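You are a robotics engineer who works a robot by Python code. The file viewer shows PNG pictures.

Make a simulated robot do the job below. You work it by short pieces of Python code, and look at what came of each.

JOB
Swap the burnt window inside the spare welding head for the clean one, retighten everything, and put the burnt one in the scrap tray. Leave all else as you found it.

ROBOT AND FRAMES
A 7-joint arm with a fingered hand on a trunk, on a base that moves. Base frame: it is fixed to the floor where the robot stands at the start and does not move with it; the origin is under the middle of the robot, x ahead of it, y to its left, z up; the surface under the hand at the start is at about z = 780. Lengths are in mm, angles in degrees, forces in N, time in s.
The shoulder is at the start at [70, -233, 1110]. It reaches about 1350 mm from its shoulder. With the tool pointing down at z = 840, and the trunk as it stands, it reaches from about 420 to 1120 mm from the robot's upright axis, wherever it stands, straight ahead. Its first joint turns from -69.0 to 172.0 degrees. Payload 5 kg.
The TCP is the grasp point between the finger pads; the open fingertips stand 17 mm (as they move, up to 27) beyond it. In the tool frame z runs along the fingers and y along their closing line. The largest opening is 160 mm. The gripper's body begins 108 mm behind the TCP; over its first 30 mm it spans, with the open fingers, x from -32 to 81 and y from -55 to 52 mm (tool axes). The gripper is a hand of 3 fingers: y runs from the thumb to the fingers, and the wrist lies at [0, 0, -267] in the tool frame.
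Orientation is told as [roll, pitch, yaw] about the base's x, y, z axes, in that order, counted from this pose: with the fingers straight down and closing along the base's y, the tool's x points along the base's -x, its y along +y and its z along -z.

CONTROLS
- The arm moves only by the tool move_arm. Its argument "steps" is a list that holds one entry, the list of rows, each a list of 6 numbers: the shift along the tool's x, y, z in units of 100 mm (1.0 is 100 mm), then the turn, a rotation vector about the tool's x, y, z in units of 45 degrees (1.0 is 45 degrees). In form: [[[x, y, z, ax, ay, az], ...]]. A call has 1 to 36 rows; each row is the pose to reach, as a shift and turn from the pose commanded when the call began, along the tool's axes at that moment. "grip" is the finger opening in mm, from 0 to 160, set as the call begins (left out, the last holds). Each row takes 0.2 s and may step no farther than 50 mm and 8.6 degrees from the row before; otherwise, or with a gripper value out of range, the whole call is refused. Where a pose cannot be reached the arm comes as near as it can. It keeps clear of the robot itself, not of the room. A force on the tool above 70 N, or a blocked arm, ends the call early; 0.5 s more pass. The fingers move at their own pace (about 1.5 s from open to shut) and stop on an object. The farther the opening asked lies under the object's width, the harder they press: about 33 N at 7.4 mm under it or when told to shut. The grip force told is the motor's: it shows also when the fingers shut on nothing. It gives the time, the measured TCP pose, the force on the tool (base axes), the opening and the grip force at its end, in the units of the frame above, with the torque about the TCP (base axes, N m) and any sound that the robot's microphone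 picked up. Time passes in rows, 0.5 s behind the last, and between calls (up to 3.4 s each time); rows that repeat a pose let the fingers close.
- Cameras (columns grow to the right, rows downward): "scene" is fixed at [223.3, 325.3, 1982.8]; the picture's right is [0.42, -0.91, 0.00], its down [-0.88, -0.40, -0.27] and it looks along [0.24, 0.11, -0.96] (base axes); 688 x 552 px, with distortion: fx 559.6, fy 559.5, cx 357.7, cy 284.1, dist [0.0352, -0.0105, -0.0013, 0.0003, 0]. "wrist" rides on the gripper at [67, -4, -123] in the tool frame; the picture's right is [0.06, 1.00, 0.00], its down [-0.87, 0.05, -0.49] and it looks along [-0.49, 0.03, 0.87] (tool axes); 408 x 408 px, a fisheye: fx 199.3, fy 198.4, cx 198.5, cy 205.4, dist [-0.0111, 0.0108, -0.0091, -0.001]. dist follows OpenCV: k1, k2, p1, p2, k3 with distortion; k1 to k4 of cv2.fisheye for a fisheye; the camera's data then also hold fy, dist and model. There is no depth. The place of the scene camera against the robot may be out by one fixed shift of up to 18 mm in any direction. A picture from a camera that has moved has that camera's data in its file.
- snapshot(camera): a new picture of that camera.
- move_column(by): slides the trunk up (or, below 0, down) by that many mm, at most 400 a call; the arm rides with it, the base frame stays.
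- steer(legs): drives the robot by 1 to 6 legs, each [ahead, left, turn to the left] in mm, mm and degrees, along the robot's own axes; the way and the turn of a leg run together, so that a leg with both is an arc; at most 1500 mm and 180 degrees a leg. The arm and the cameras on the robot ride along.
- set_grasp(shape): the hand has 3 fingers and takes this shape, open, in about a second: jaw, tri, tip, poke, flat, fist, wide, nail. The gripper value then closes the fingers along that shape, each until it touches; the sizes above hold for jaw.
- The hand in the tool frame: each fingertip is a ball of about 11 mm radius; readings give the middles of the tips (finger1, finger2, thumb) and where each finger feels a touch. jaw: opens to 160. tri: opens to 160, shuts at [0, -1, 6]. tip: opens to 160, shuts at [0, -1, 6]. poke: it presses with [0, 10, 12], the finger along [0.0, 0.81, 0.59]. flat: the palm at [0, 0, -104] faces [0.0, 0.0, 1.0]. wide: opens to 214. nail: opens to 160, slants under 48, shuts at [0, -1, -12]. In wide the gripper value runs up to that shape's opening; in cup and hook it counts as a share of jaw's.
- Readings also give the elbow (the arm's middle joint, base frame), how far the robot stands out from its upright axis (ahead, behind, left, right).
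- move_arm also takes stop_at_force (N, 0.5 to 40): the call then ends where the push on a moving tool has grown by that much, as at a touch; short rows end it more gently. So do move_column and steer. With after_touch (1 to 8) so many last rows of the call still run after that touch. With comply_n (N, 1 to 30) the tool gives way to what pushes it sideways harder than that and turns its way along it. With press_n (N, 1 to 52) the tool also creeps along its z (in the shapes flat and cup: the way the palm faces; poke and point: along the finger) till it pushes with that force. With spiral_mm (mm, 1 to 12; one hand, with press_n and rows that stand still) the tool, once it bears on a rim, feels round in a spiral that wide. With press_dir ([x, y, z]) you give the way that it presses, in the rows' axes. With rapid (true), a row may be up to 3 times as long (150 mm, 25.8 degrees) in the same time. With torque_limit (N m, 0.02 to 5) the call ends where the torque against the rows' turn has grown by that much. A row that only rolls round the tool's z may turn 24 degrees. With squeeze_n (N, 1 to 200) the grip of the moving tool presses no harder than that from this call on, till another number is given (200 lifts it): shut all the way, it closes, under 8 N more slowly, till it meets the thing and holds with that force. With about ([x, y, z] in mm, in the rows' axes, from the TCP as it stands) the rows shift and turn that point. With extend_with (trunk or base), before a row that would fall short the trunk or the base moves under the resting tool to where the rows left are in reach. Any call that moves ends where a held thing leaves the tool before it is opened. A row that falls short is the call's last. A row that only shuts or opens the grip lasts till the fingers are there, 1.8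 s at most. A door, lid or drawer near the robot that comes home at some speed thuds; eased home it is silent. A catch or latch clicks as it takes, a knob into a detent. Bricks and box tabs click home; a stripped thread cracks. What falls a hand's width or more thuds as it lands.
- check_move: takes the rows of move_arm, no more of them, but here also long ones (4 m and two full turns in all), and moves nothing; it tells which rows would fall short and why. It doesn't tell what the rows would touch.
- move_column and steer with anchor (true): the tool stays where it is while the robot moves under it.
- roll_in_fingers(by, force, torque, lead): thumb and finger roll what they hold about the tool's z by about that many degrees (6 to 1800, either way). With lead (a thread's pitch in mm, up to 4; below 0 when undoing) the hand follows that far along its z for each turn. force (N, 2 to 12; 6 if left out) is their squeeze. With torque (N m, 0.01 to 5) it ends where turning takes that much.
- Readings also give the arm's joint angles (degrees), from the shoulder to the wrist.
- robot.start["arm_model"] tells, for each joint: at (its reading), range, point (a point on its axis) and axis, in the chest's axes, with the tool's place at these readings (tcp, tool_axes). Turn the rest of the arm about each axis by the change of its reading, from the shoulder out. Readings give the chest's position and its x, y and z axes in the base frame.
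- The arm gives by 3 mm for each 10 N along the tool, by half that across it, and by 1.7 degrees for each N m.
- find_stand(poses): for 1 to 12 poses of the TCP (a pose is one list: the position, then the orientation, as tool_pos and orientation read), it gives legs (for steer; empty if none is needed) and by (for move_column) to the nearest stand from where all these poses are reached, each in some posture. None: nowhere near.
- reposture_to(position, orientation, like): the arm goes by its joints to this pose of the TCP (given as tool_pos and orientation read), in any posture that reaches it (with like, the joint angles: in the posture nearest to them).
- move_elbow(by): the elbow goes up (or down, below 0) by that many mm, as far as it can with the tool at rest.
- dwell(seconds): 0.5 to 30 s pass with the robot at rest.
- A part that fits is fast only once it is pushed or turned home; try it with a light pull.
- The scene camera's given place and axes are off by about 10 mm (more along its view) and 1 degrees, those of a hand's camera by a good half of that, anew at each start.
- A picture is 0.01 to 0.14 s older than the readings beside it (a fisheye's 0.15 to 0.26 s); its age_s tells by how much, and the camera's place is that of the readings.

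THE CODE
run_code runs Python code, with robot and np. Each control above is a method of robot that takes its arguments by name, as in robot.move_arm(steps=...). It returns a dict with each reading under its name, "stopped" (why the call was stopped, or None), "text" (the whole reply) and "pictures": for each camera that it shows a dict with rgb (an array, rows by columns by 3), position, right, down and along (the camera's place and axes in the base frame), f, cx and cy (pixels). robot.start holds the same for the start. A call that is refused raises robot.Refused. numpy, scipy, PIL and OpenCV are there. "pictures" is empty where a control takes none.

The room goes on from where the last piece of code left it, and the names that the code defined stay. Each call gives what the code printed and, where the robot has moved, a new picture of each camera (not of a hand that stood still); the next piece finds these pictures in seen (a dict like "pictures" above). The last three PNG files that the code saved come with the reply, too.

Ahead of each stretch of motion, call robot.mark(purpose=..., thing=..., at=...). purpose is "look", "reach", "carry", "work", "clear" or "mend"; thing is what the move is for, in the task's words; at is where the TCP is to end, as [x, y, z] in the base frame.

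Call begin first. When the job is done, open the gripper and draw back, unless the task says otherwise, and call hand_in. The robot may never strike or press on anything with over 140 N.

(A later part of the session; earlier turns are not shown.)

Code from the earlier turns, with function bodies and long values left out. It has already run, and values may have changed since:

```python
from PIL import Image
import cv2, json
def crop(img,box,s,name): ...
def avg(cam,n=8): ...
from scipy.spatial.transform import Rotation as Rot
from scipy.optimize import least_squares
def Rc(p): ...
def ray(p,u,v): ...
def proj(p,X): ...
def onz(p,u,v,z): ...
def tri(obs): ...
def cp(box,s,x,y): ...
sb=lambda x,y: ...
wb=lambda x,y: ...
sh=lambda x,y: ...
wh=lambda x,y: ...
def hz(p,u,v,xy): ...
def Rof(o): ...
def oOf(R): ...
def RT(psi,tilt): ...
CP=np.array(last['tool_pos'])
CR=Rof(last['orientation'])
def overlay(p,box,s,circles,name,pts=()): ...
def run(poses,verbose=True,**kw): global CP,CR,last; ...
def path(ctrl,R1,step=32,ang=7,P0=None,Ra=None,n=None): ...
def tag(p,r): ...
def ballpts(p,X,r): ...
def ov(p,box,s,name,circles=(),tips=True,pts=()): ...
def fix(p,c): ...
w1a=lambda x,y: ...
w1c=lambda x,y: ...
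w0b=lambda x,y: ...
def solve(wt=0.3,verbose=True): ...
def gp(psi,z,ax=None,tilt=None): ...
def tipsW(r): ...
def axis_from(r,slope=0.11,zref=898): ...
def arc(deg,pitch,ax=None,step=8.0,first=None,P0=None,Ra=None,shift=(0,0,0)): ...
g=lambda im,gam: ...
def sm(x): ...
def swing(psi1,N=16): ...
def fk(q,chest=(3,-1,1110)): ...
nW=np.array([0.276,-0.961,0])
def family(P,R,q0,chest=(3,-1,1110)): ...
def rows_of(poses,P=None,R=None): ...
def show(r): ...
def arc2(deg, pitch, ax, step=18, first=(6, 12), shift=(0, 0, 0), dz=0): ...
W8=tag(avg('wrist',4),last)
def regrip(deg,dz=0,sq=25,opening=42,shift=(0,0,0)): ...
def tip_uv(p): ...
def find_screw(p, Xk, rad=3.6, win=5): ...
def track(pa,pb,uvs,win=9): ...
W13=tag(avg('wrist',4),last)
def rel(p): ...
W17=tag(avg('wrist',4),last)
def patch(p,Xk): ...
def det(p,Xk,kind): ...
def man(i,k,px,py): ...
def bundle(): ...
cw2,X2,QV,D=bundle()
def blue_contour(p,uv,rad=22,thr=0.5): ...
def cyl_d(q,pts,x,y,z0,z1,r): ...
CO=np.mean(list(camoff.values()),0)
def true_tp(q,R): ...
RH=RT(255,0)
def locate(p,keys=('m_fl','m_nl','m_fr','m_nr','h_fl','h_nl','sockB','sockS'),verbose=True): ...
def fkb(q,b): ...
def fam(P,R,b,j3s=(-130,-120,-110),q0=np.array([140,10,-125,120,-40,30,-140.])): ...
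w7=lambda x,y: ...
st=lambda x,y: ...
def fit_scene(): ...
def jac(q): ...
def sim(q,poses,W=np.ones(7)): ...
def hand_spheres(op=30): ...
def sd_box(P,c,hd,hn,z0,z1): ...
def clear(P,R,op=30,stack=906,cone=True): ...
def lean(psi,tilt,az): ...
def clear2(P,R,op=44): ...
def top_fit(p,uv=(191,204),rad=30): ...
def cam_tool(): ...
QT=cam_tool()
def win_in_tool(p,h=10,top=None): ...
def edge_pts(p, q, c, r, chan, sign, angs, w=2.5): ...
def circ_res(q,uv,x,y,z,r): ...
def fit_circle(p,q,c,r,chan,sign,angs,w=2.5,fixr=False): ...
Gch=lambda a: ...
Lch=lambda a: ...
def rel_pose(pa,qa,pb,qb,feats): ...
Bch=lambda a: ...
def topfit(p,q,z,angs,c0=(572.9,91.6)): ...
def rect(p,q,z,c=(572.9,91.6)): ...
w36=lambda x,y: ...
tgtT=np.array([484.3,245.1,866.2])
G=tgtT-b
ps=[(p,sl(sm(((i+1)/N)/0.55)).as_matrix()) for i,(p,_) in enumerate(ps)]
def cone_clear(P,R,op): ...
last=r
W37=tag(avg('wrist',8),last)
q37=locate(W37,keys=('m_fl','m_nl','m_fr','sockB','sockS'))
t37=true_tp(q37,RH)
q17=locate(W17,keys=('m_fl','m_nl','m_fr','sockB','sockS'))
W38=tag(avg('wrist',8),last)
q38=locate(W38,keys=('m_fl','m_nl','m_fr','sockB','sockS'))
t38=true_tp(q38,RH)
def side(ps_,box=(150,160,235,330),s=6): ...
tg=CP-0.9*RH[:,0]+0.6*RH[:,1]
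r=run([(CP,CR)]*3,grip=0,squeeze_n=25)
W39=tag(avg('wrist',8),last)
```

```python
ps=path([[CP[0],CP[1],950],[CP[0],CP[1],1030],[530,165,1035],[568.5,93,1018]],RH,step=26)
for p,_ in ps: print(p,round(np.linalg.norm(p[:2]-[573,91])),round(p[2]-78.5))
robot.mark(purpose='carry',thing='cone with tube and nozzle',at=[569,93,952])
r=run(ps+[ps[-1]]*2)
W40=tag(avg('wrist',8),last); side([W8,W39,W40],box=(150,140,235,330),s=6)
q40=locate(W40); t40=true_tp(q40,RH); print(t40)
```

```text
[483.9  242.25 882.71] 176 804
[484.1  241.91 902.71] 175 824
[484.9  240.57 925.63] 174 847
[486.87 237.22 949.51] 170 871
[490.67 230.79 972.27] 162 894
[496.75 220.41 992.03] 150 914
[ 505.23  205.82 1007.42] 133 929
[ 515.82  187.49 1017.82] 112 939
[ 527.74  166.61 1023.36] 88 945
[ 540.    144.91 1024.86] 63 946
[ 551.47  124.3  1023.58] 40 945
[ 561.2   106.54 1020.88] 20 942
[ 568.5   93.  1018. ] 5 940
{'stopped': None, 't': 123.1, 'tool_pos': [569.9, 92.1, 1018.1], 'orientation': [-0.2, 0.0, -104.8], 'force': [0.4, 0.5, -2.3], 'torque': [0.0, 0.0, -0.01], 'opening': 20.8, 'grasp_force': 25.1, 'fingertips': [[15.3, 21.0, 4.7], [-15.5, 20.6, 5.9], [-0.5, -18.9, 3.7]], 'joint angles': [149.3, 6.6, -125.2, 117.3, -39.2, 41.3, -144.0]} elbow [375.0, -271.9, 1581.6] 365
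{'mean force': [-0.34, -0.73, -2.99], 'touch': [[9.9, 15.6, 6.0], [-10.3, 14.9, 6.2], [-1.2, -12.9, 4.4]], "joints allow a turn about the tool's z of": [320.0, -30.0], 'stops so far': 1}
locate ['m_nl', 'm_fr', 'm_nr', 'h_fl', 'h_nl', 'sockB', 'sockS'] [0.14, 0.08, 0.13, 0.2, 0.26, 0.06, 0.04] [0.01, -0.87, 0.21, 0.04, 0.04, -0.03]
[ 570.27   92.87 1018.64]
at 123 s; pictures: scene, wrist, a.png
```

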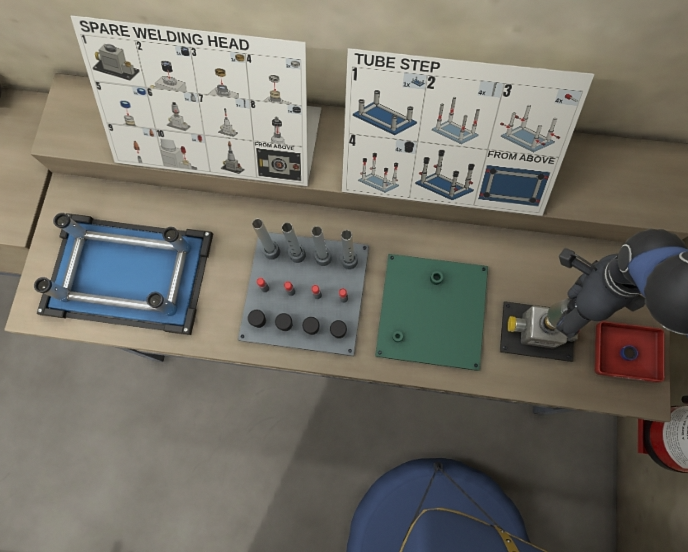

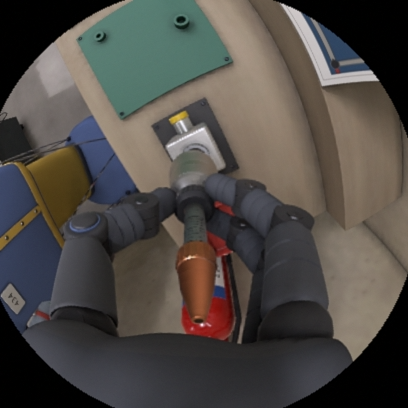

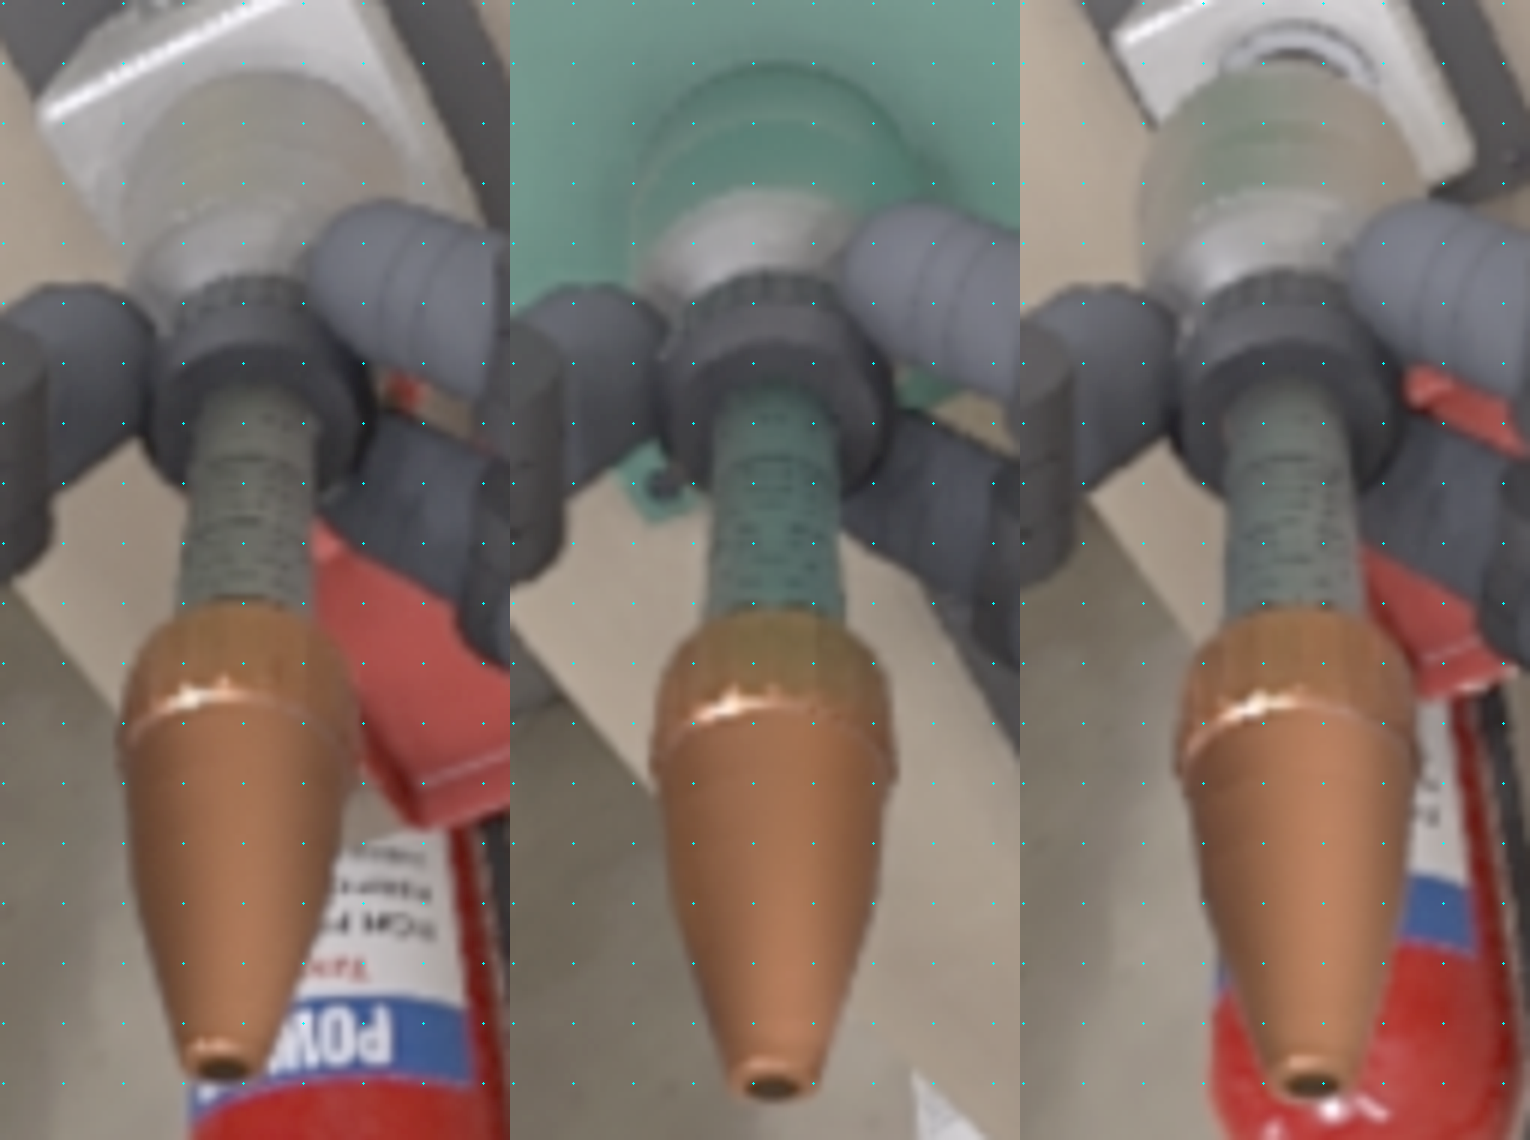

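```python
def meas(p):
    im=p['rgb'].astype(float); L=im.mean(2); out={}
    # tip hole: dark blob inside the copper tip
    cu=(im[...,0]-im[...,2])/(im.sum(2)+30)
    sub=cv2.resize(L[300:330,175:210].astype(np.float32),None,fx=8,fy=8,interpolation=cv2.INTER_CUBIC)
    g=np.arange(-40,41)/8.;gx,gy=np.meshgrid(g,g);T=-((gx/3.6)**2+(gy/2.0)**2<1).astype(np.float32);T=cv2.GaussianBlur(T,(0,0),5)[12:-12,:]
    M=cv2.matchTemplate(sub,T,cv2.TM_CCOEFF_NORMED);_,mx,_,l=cv2.minMaxLoc(M)
    out['tip']=(np.array([l[0]+40,l[1]+28])+0.5)/8-0.5+[175,300]
    return out
def nut_fit(p,z):
    # top arc of the nozzle's base, front arc of the nut's foot
    c1,r1,uv,e1=fit_circle(p,QT,[0,-2,z+49],10.5,lambda a:a[...,0]-a[...,2],-1,np.arange(-75,76,5),w=2.5,fixr=True)
    c2,r2,uv,e2=fit_circle(p,QT,[0,-2,z-14],15,Lch,1,np.arange(-40,41,4),w=3,fixr=True)
    return c1*[1,-1,-1],c2*[1,-1,-1]
for nm,p in (('W8',W8),('W38',W38),('W39',W39),('W40',W40)):
    m=meas(p); T=onz(QT,*m['tip'],89.5)*[1,-1,-1]; a,b_=nut_fit(p,0)
    c3,r3,uv,e3=fit_circle(p,QT,[0,-2,-79],25,Lch,1,np.arange(-80,81,5),w=3,fixr=True)
    print(nm,m['tip'],'tip',T,'nozzle',a,'nut',b_,'base',c3*[1,-1,-1],round(e3,2), 'hand',oOf(p['tR']))
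```

```text
W8 [186.69 317.69] tip [ -2.2    3.55 -89.5 ] nozzle [ -3.37   3.63 -49.  ] nut [-3.39  3.   14.  ] base [-0.48  3.24 79.  ] 0.31 hand [  -0.3    0.  -105. ]
W38 [188.69 320.06] tip [ -4.28   4.45 -89.5 ] nozzle [ -2.74   2.12 -49.  ] nut [-2.87  4.25 14.  ] base [ 0.36  3.89 79.  ] 0.32 hand [  -0.1   -0.2 -105. ]
W39 [193.19 320.94] tip [ -4.91   6.35 -89.5 ] nozzle [ -1.01   1.4  -49.  ] nut [-2.68  4.12 14.  ] base [ 0.83  3.17 79.  ] 0.31 hand [   0.1   -0.3 -105. ]
W40 [198.44 320.06] tip [ -3.9    8.47 -89.5 ] nozzle [ -2.85   4.8  -49.  ] nut [-2.49  4.6  14.  ] base [ 1.57  2.26 79.  ] 0.64 hand [  -0.2    0.  -104.8]
at 123 s; pictures: none, as the robot has not moved
```

```python
a8=np.array([-0.5,2.0,0]); AW=(true_tp(QV[8],RH)+RH@a8)[:2]; print(AW)
nutp=a8+[1.5,1.6,14]
R2=RH@Rot.from_euler('x',-1.9,degrees=True).as_matrix()
def want(z): 
    o=R2@nutp; return np.array([AW[0]-o[0],AW[1]-o[1],z])
tg=CP+want(1006)-t40; print(tg-CP)
r=run(path([tg],R2,step=5)+[(tg,R2)]*2)
def cone_world(p,verbose=True):
    q=locate(p,verbose=verbose); 
    # true tool pose from the located camera
    Rt_=Rc(q)@(np.diag([1,-1,-1.])@Rc(QT)).T; tp=q['position']-Rt_@CO
    m=meas(p); T=onz(QT,*m['tip'],89.5)*[1,-1,-1]; _,n_=nut_fit(p,0)
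    # remove the offsets that the same fit shows for the upright cone (W38)
    base38=a8+[1.1,1.25,0]
    tipT=base38+[T[0]+4.28,T[1]-4.45,-89.5]; nutT=base38+[n_[0]+2.87,n_[1]-4.25,14]
    tw=tp+Rt_@tipT; nw=tp+Rt_@nutT; d=(tw-nw)/np.linalg.norm(tw-nw); bw=nw-65*d
    print('tool',tp,oOf(Rt_),'nut',nw[:2]-AW,'rim',bw[:2]-AW,'lean',np.degrees(d[:2]))
    return tp,bw[:2]-AW,np.degrees(d[:2])
W41=tag(avg('wrist',8),last); tp,eb,ln=cone_world(W41)
crop(W41['rgb'],(130,110,260,240),7,'a.png')
```

```text
[572.93  92.3 ]
[ -1.51  -0.49 -12.64]
{'stopped': None, 't': 124.4, 'tool_pos': [568.8, 92.3, 1005.1], 'orientation': [1.7, 0.2, -104.8], 'force': [-0.3, -0.2, -2.5], 'torque': [-0.02, 0.02, 0.0], 'opening': 20.8, 'grasp_force': 24.7, 'fingertips': [[14.9, 19.8, 6.8], [-15.5, 20.6, 5.9], [-0.5, -18.9, 3.7]], 'joint angles': [149.0, 6.0, -125.0, 118.8, -39.4, 38.2, -143.0]} elbow [378.7, -259.1, 1580.2] 354
{'mean force': [-0.26, 0.23, -3.15], 'touch': [[9.4, 16.4, 5.6], [-10.0, 14.5, 6.8], [-1.3, -12.2, 4.1]], "joints allow a turn about the tool's z of": [320.0, -30.0], 'stops so far': 1}
locate ['m_nl', 'm_fr', 'm_nr', 'h_fl', 'h_nl', 'sockB', 'sockS'] [0.08, 0.23, 0.23, 3.23, 0.61, 0.23, 0.07] [-0.31, -0.64, 0.53, 0.04, 0.0, -0.02]
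tool [ 567.49   93.26 1004.84] [   1.67    0.25 -104.91] nut [-1.16  0.97] rim [-1.3   1.59] lean [ 0.13 -0.54]
at 124 s; pictures: scene, wrist, a.png
```

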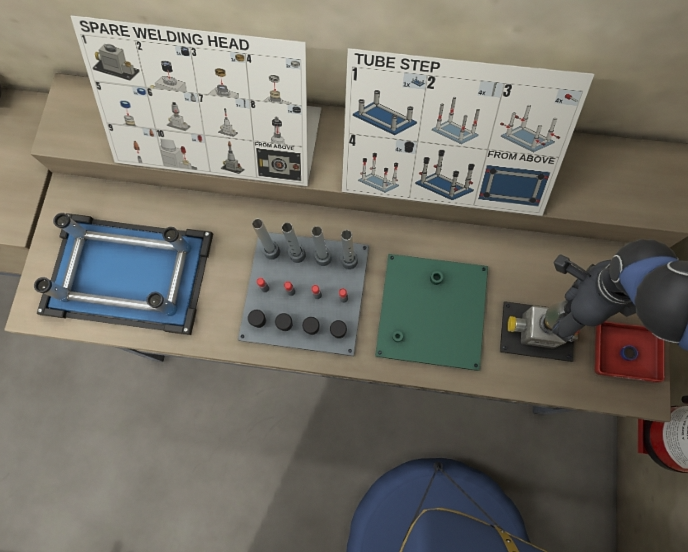

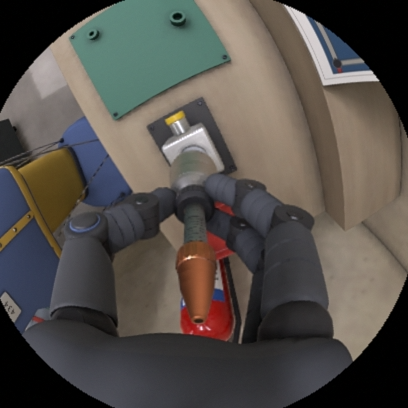

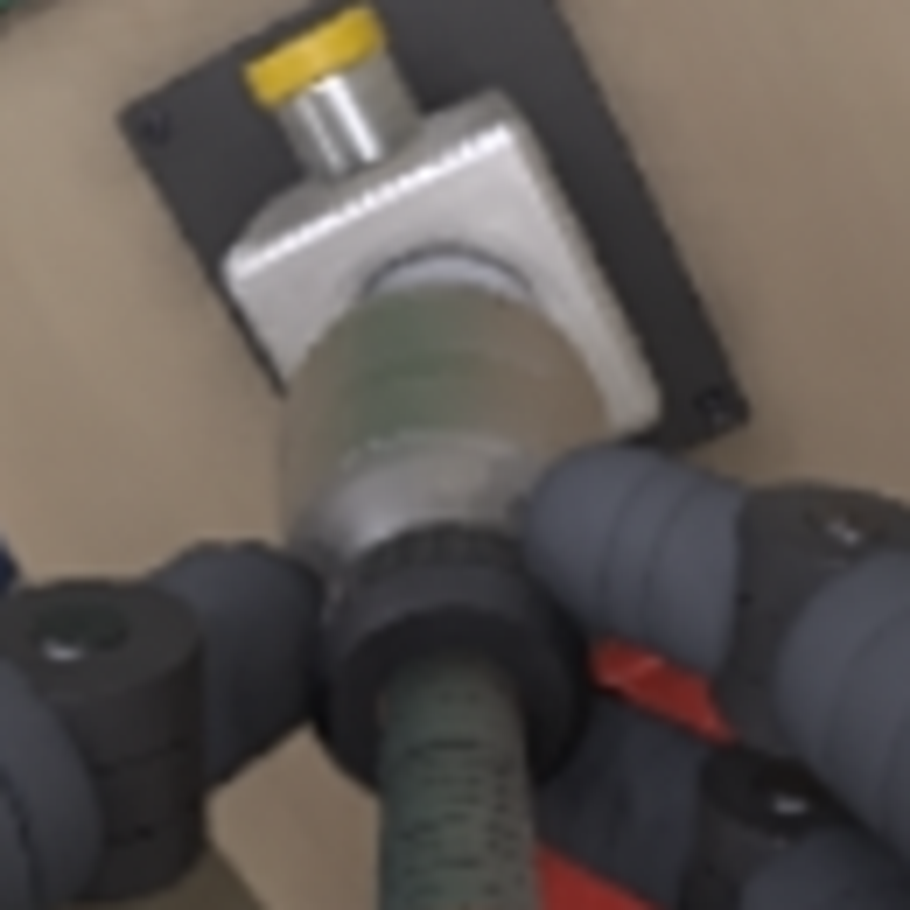

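```python
P0_=CP+[1.2,-1.3,0]
dz=tp[2]-960
ps=[(P0_-[0,0,z],R2) for z in np.r_[1.5,4,np.linspace(8,dz,9)]]
r=run(ps+[ps[-1]]*2,stop_at_force=2.5)
W42=tag(avg('wrist',8),last); tp,eb,ln=cone_world(W42)
crop(W42['rgb'],(130,110,260,240),7,'a.png')
```

```text
{'stopped': None, 't': 127.2, 'tool_pos': [567.6, 91.5, 960.0], 'orientation': [1.7, 0.1, -105.0], 'force': [0.2, -0.7, -2.2], 'torque': [0.04, -0.01, -0.01], 'opening': 20.8, 'grasp_force': 25.3, 'fingertips': [[14.9, 19.8, 6.8], [-15.5, 20.6, 5.9], [-0.5, -18.9, 3.7]], 'joint angles': [145.6, 5.1, -125.9, 120.2, -39.0, 33.4, -142.1]} elbow [407.6, -253.8, 1559.8] 356
{'mean force': [-0.13, 0.45, -2.95], 'touch': [[8.8, 15.9, 6.6], [-9.6, 14.8, 7.6], [-1.3, -12.2, 4.4]], "joints allow a turn about the tool's z of": [320.0, -30.0], 'stops so far': 1}
locate ['m_fr', 'm_nr', 'h_fl', 'h_nl'] [0.11, 0.13, 0.22, 0.1] [0.81, -0.74, 0.26, 0.03, 0.1, -0.0]
tool [568.39  92.55 960.22] [   1.7     0.2  -104.98] nut [-0.41  0.2 ] rim [-0.68  0.74] lean [ 0.24 -0.47]
at 127 s; pictures: scene, wrist, a.png
```

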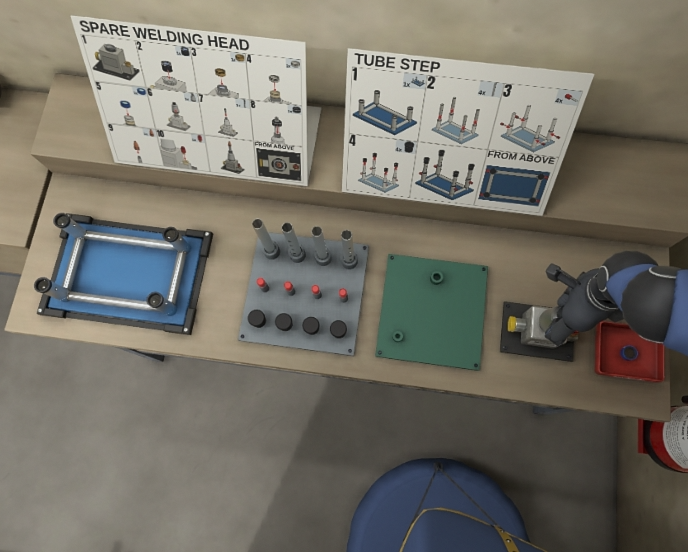

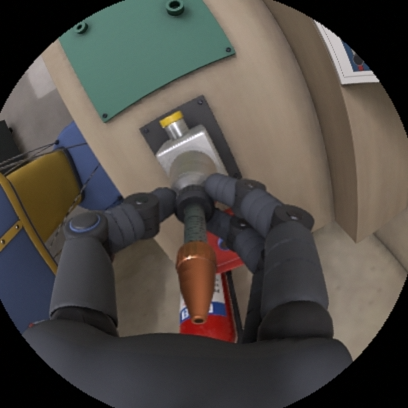

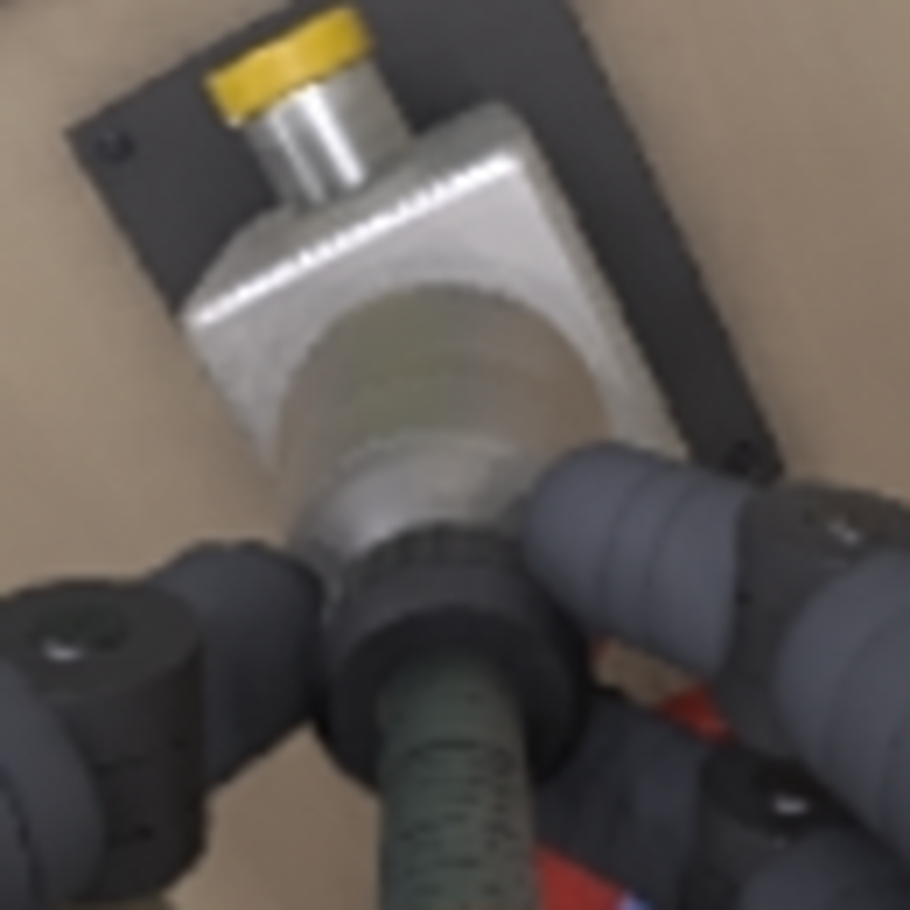

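```python
P0_=CP+[0.6,-0.55,0]
ps=[(P0_-[0,0,z],R2) for z in (1.5,3,4.5,5.5,6.5,7.5,8.5,9.5,10.5,11.5,12.5,13.5)]
r=run(ps,stop_at_force=4)
W43=tag(avg('wrist',8),last); tp,eb,ln=cone_world(W43)
crop(W43['rgb'],(130,110,260,240),7,'a.png')
```

```text
{'stopped': "stopped in row 12: the force on the tool changed by as much as was asked; the commanded pose now lies on the row's line, as far along as the tool got", 't': 130.1, 'tool_pos': [567.8, 90.7, 950.5], 'orientation': [1.8, 0.1, -105.0], 'force': [-0.3, 2.4, -3.1], 'torque': [-0.01, -0.03, 0.01], 'opening': 20.7, 'grasp_force': 24.6, 'fingertips': [[14.9, 19.8, 6.8], [-15.5, 20.6, 5.9], [-0.5, -18.9, 3.7]], 'joint angles': [145.1, 4.5, -126.5, 120.5, -38.3, 32.2, -141.8]} elbow [410.1, -247.8, 1559.8] 351
{'touch': [[9.7, 15.9, 6.2], [-9.6, 14.6, 8.3], [-0.6, -11.4, 4.0]], "joints allow a turn about the tool's z of": [320.0, -30.0], 'stops so far': 1, 'stopped in row 12': "the force on the tool changed by as much as was asked; the commanded pose now lies on the row's line, as far along as the tool got"}
locate ['m_fr', 'm_nr', 'h_fl', 'h_nl'] [0.02, 0.05, 0.04, 0.12] [0.17, 0.52, 0.37, -0.05, 0.02, -0.01]
tool [568.82  92.64 949.99] [   1.75    0.17 -104.88] nut [-0.53  0.58] rim [-0.88  0.47] lean [0.31 0.1 ]
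at 130 s; pictures: scene, wrist, a.png
```

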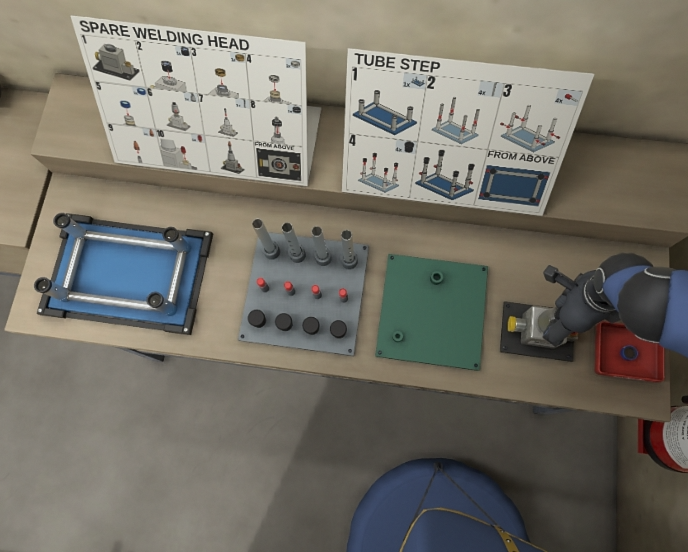

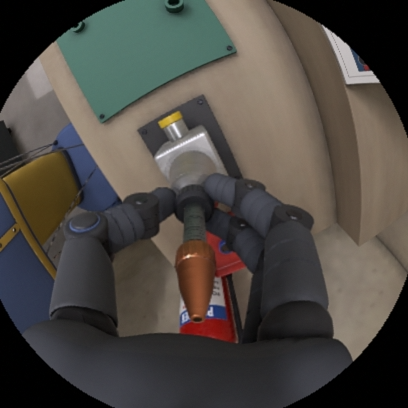

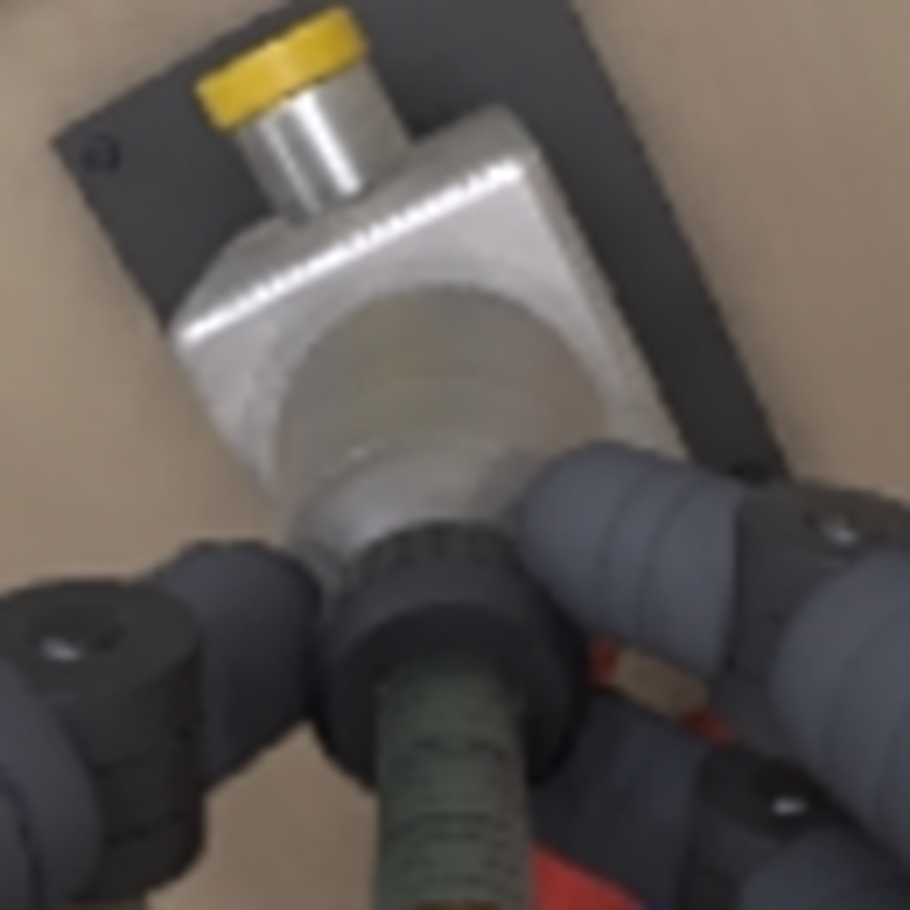

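```python
AXC=CP[:2]+[3.5,0.55]
robot.mark(purpose='work',thing='cone of the spare welding head (screw on)',at=CP.tolist())
ps=arc2(-180,2.0,AXC,step=8.4,first=(4,),shift=(0,0.35,0),dz=-1.5)
r=run(ps+[ps[-1]]*2,torque_limit=0.25); turned_in=180
W44=tag(avg('wrist',6),last); crop(W44['rgb'],(80,100,320,340),4,'a.png'); print(meas(W44),axis_from(r,0),CP)
```

```text
{'stopped': None, 't': 134.9, 'tool_pos': [576.0, 88.7, 948.9], 'orientation': [2.1, 0.2, 74.9], 'force': [-0.3, -7.0, 0.7], 'torque': [0.01, 0.01, 0.06], 'opening': 21.2, 'grasp_force': 24.7, 'fingertips': [[14.9, 19.8, 6.8], [-15.5, 20.6, 5.9], [-0.5, -18.9, 3.7]], 'joint angles': [130.3, 12.1, -111.1, 117.0, -60.4, 31.5, 30.7]} elbow [505.7, -314.8, 1459.9] 442
{'mean force': [-0.62, -6.69, 1.67], 'touch': [[8.3, 15.0, 5.2], [-10.2, 15.3, 8.2], [-1.1, -12.2, 4.0]], "joints allow a turn about the tool's z of": [140.0, -210.0], 'stops so far': 1}
{'tip': array([198.06, 319.56])} [572.53  90.36  22.54] [574.8   91.45 948.  ]
at 135 s; pictures: scene, wrist, a.png
```

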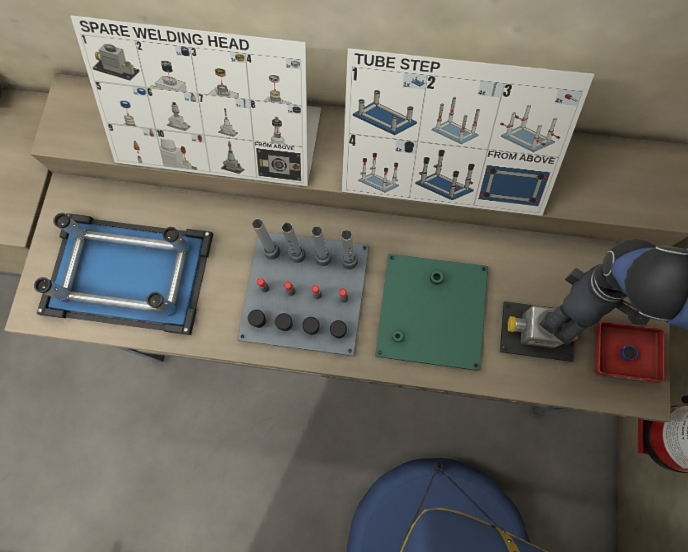

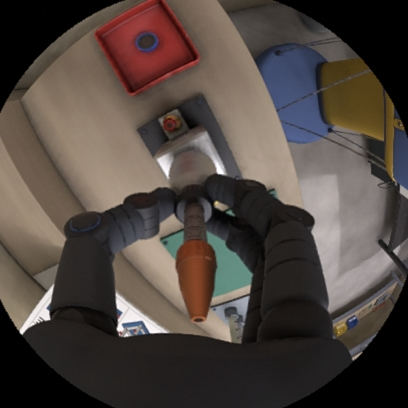

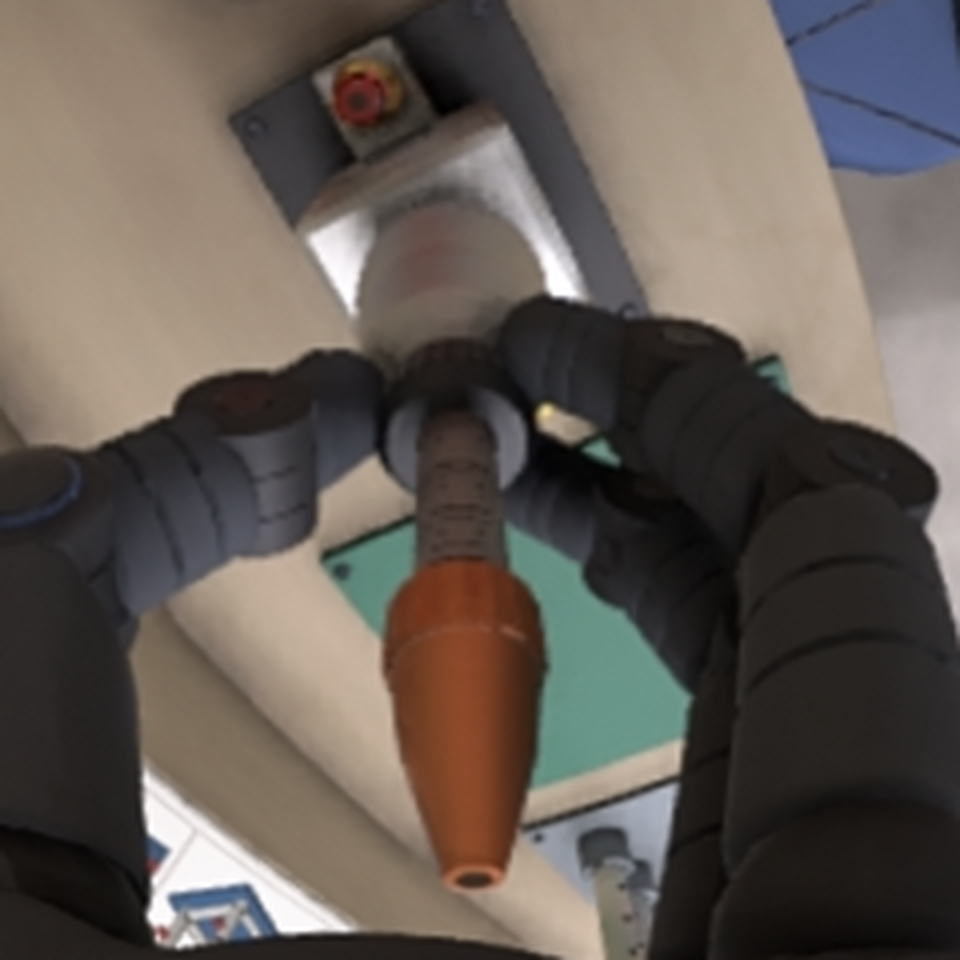

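```python
AXC=AXC-[0.05,0.5]
def up_pose(psi,z,off=(0,1.8)):
    R=RT(psi,0); o=R@np.array([off[0],off[1],0]); return (np.array([AXC[0]-o[0],AXC[1]-o[1],z]),R)
zc=950.3
run([(CP,CR)],verbose=False,grip=42)
run([up_pose(75,zc)],verbose=False)
r=run([up_pose(a,zc) for a in np.r_[85,np.linspace(105,255,8)]])
W45=tag(avg('wrist',6),last); rel(W45); print(meas(W45),meas(W8))
```

```text
{'stopped': None, 't': 139.9, 'tool_pos': [571.7, 91.7, 950.0], 'orientation': [0.1, 0.0, -105.0], 'force': [-0.1, 1.1, -0.8], 'torque': [-0.03, 0.01, -0.02], 'opening': 42.7, 'grasp_force': 0.1, 'fingertips': [[14.9, 32.3, 5.5], [-15.3, 31.7, 5.8], [1.1, -32.9, 4.2]], 'joint angles': [143.4, 5.5, -125.4, 119.5, -40.1, 33.6, -142.9]} elbow [420.4, -260.2, 1548.4] 366
{"joints allow a turn about the tool's z of": [320.0, -30.0], 'stops so far': 1}
cam shift [-1.22 -0.62  1.45] rms 0.21 tip [186.27 318.88] [ 570.99   95.49 1040.55] 0.55
{'tip': array([187.06, 319.31])} {'tip': array([186.69, 317.69])}
at 140 s; pictures: scene, wrist
```

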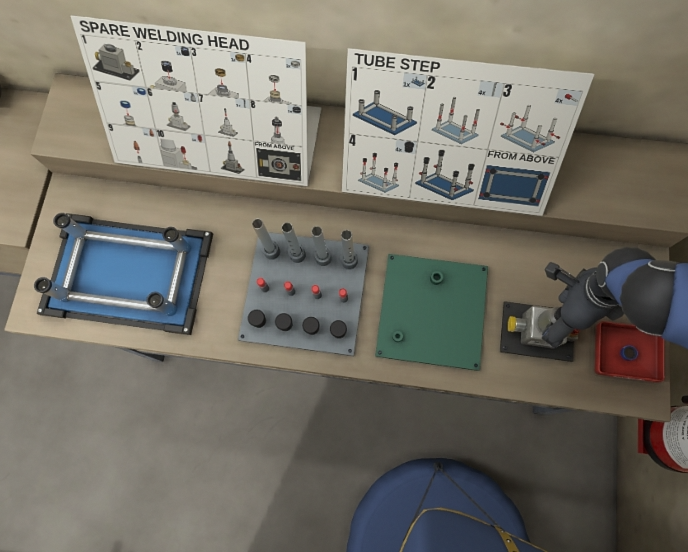

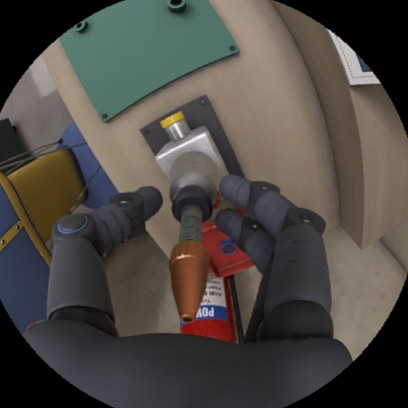

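```python
AXC=AXC+[0.5,0.1]
zc=CP[2]+0.6
def stroke(deg,limit=0.25,first_close=True):
    global zc,turned_in
    r=run([(CP,CR)]*2,verbose=False,grip=0,squeeze_n=25)
    ps=arc2(-deg,2.0,AXC,step=18,first=(6,12),dz=-0.4)
    r=run(ps+[ps[-1]]*2,verbose=False,torque_limit=limit)
    print(r['stopped'],r['orientation'],r['tool_pos'],r.get('mean force'),r['torque'],round(np.array(r['elbow'])@nW),[k for k in r if 'sound' in k or 'leant' in k])
    if not r['stopped']: turned_in+=deg; zc-=2*deg/360
    return r
def back(deg):
    r=run([(CP,CR)]+[up_pose(255-deg+a,zc) for a in np.r_[10,np.linspace(30,deg,int(np.ceil((deg-30)/22))+1)]],verbose=False,grip=42); return r
run([up_pose(255,zc)],verbose=False)
for i in range(3):
    r=stroke(240)
    if r['stopped']: break
    back(240)
    p=tag(avg('wrist',4),last); rel(p)
print(turned_in)
```

```text
None [0.5, 0.2, 15.0] [572.3, 87.7, 949.3] [-10.24, -0.69, 0.84] [0.17, 0.17, 0.06] 461 []
cam shift [ 0.89 -1.86  0.98] rms 0.15 tip [183.74 316.83] [ 570.51   95.66 1039.7 ] 1.06
None [0.3, 0.0, 14.9] [571.9, 88.9, 947.9] [-6.04, 3.96, 0.13] [0.24, 0.14, 0.04] 463 []
cam shift [ 2.05 -1.31 -0.22] rms 0.11 tip [184.   317.97] [ 570.9    95.55 1038.48] 0.65
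None [0.4, 0.3, 14.9] [571.7, 89.3, 946.4] [-9.84, -2.34, 3.33] [0.09, 0.11, 0.05] 459 []
cam shift [ 1.18 -1.84 -1.93] rms 0.18 tip [182.59 319.59] [ 570.31   95.73 1037.89] 1.27
900
at 171 s; pictures: scene, wrist
```

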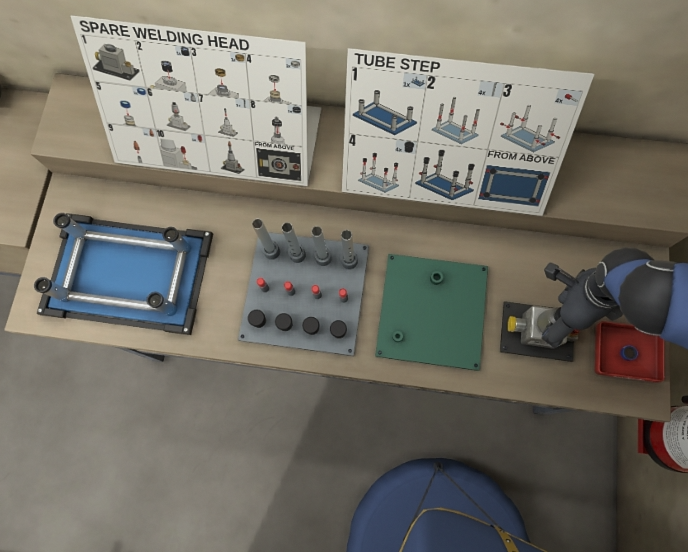

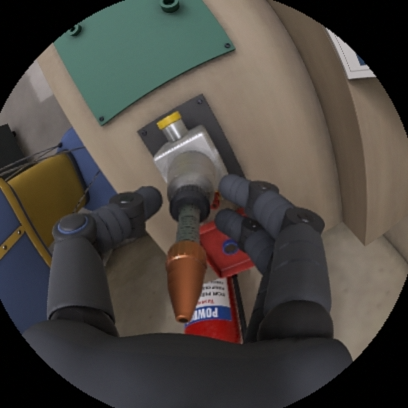

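```python
AXC=AXC-[0.7,0.35]; zc+=0.8
run([up_pose(255,zc)],verbose=False)
r=run([(CP,CR)]*2,verbose=False,grip=0,squeeze_n=12); print(r['grasp_force'],r['touch'])
Wa=tag(avg('wrist',6),last)
ps=arc2(-240,1.5,AXC,step=9,first=(5,),dz=-0.2)
r=run(ps+[ps[-1]]*2,torque_limit=0.16)
W46=tag(avg('wrist',6),last); side([Wa,W46],box=(150,140,235,330),s=6)
```

```text
9.1 [[10.3, 12.8, 6.9], [-9.7, 13.1, 6.3], [-1.0, -14.3, 4.4]]
{'stopped': 'stopped in row 23: the torque grew by the amount asked; the commanded pose is now the measured one', 't': 178.1, 'tool_pos': [573.8, 87.6, 946.5], 'orientation': [0.3, 0.3, 72.2], 'force': [-0.9, -2.2, -0.6], 'torque': [0.0, 0.01, -0.02], 'opening': 20.0, 'grasp_force': 12.0, 'fingertips': [[14.8, 19.2, 7.6], [-14.8, 20.9, 5.9], [0.4, -21.9, 5.5]], 'joint angles': [129.2, 12.3, -109.2, 117.9, -63.0, 29.2, 33.9]} elbow [505.5, -319.7, 1447.3] 447
{'touch': [[10.4, 13.4, 8.4], [-11.0, 14.3, 4.5], [0.7, -13.3, 4.8]], "joints allow a turn about the tool's z of": [140.0, -210.0], 'stops so far': 1, 'stopped in row 23': 'the torque grew by the amount asked; the commanded pose is now the measured one'}
at 178 s; pictures: scene, wrist, a.png
```

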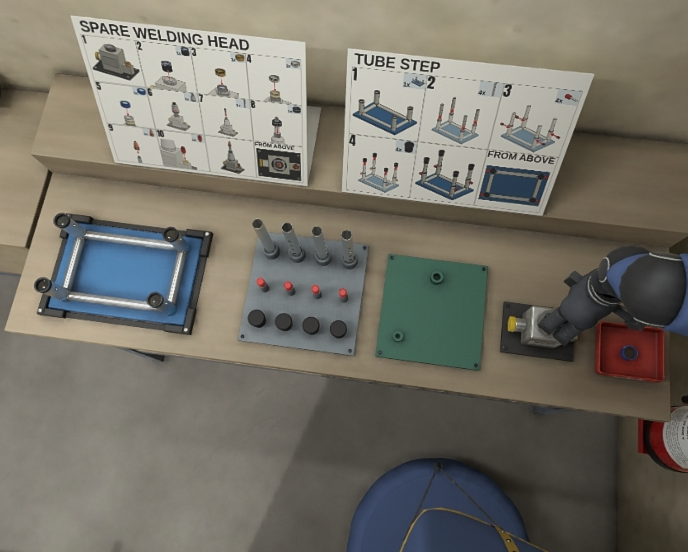

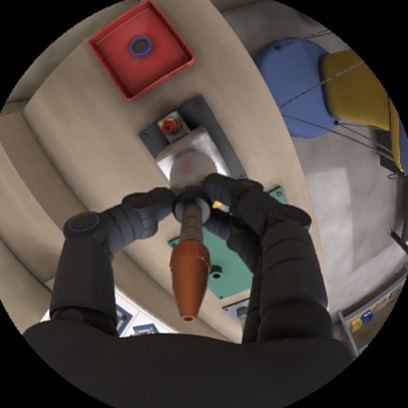

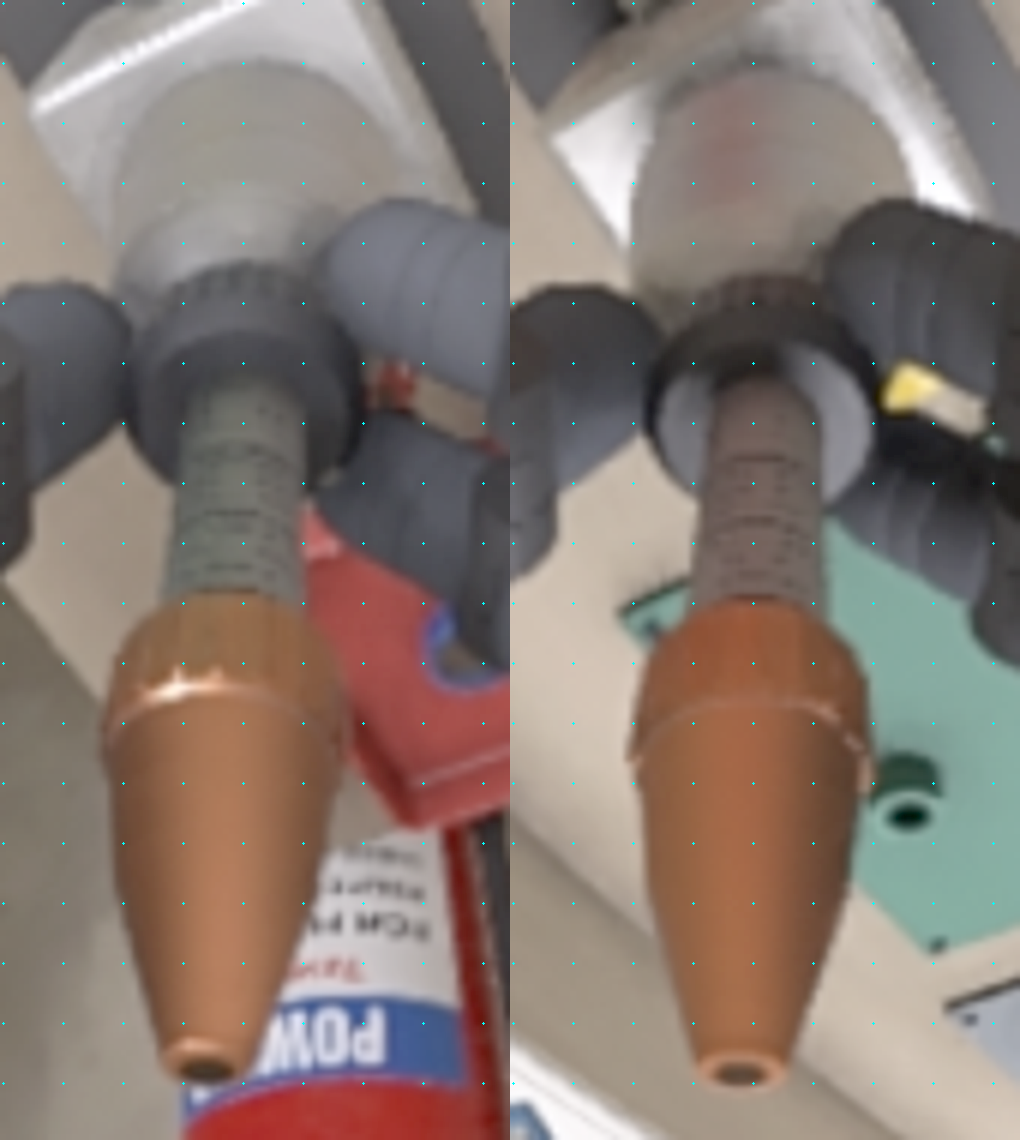

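```python
r=run([(CP,CR)]*2,verbose=False,grip=0,squeeze_n=30); print(r['grasp_force'],r['orientation'],r['torque'])
axn=axis_from(r,0)[:2]; print(axn, CP+CR@np.array([-0.5,1.9,0]))
AXC=(CP+CR@np.array([-0.5,1.9,0]))[:2]
ps=arc2(-30,0,AXC,step=1.5,first=())
r=run(ps+[ps[-1]]*2,torque_limit=0.4)
print(r['text'])
W47=tag(avg('wrist',6),last); side([W46,W47],box=(150,140,235,330),s=6)
```

```text
21.2 [0.4, 0.3, 72.2] [-0.03, 0.12, 0.04]
[572.26  88.25] [572.14  88.66 946.51]
{'stopped': None, 't': 185.9, 'tool_pos': [571.4, 86.7, 945.7], 'orientation': [0.1, 1.1, 43.2], 'force': [-8.2, -12.8, 1.5], 'torque': [-0.09, 0.33, 0.37], 'opening': 19.2, 'grasp_force': 30.0, 'fingertips': [[14.3, 15.1, 5.8], [-14.9, 21.8, 5.4], [-0.4, -20.5, 4.1]], 'joint angles': [127.4, 12.5, -107.2, 117.5, -65.8, 29.3, 62.3]} elbow [523.2, -319.4, 1439.8] 451
{'mean force': [-7.67, -11.23, 1.59], 'touch': [[9.1, 12.2, 14.5], [-10.5, 15.0, 6.6], [-0.9, -12.1, 3.8]], "joints allow a turn about the tool's z of": [110.0, -240.0], 'stops so far': 1}
t: 185.9
tool_pos: [571.4, 86.7, 945.7]
orientation: [0.1, 1.1, 43.2]
force: [-8.2, -12.8, 1.5]
mean force: [-7.67, -11.23, 1.59]
torque: [-0.09, 0.33, 0.37]
opening: 19.2
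grasp_force: 30.0
shape: jaw
fingertips: [[14.3, 15.1, 5.8], [-14.9, 21.8, 5.4], [-0.4, -20.5, 4.1]]
touch: [[9.1, 12.2, 14.5], [-10.5, 15.0, 6.6], [-0.9, -12.1, 3.8]]
joint angles: [127.4, 12.5, -107.2, 117.5, -65.8, 29.3, 62.3]
elbow: [523.2, -319.4, 1439.8]
joints allow a turn about the tool's z of: [110.0, -240.0]
trunk travel left (down, up): [-498.0, 442.0]
robot x, y, heading: [-3.1, -0.3, -0.1]
stands out: [635.0, 280.0, 280.0, 411.0]
chest position: [4.2, -2.9, 1107.8]
chest axes: [[1.0, -0.0001, -0.0033], [0.0002, 1.0, 0.003], [0.0033, -0.003, 1.0]]
stops so far: 1
at 186 s; pictures: scene, wrist, a.png
```

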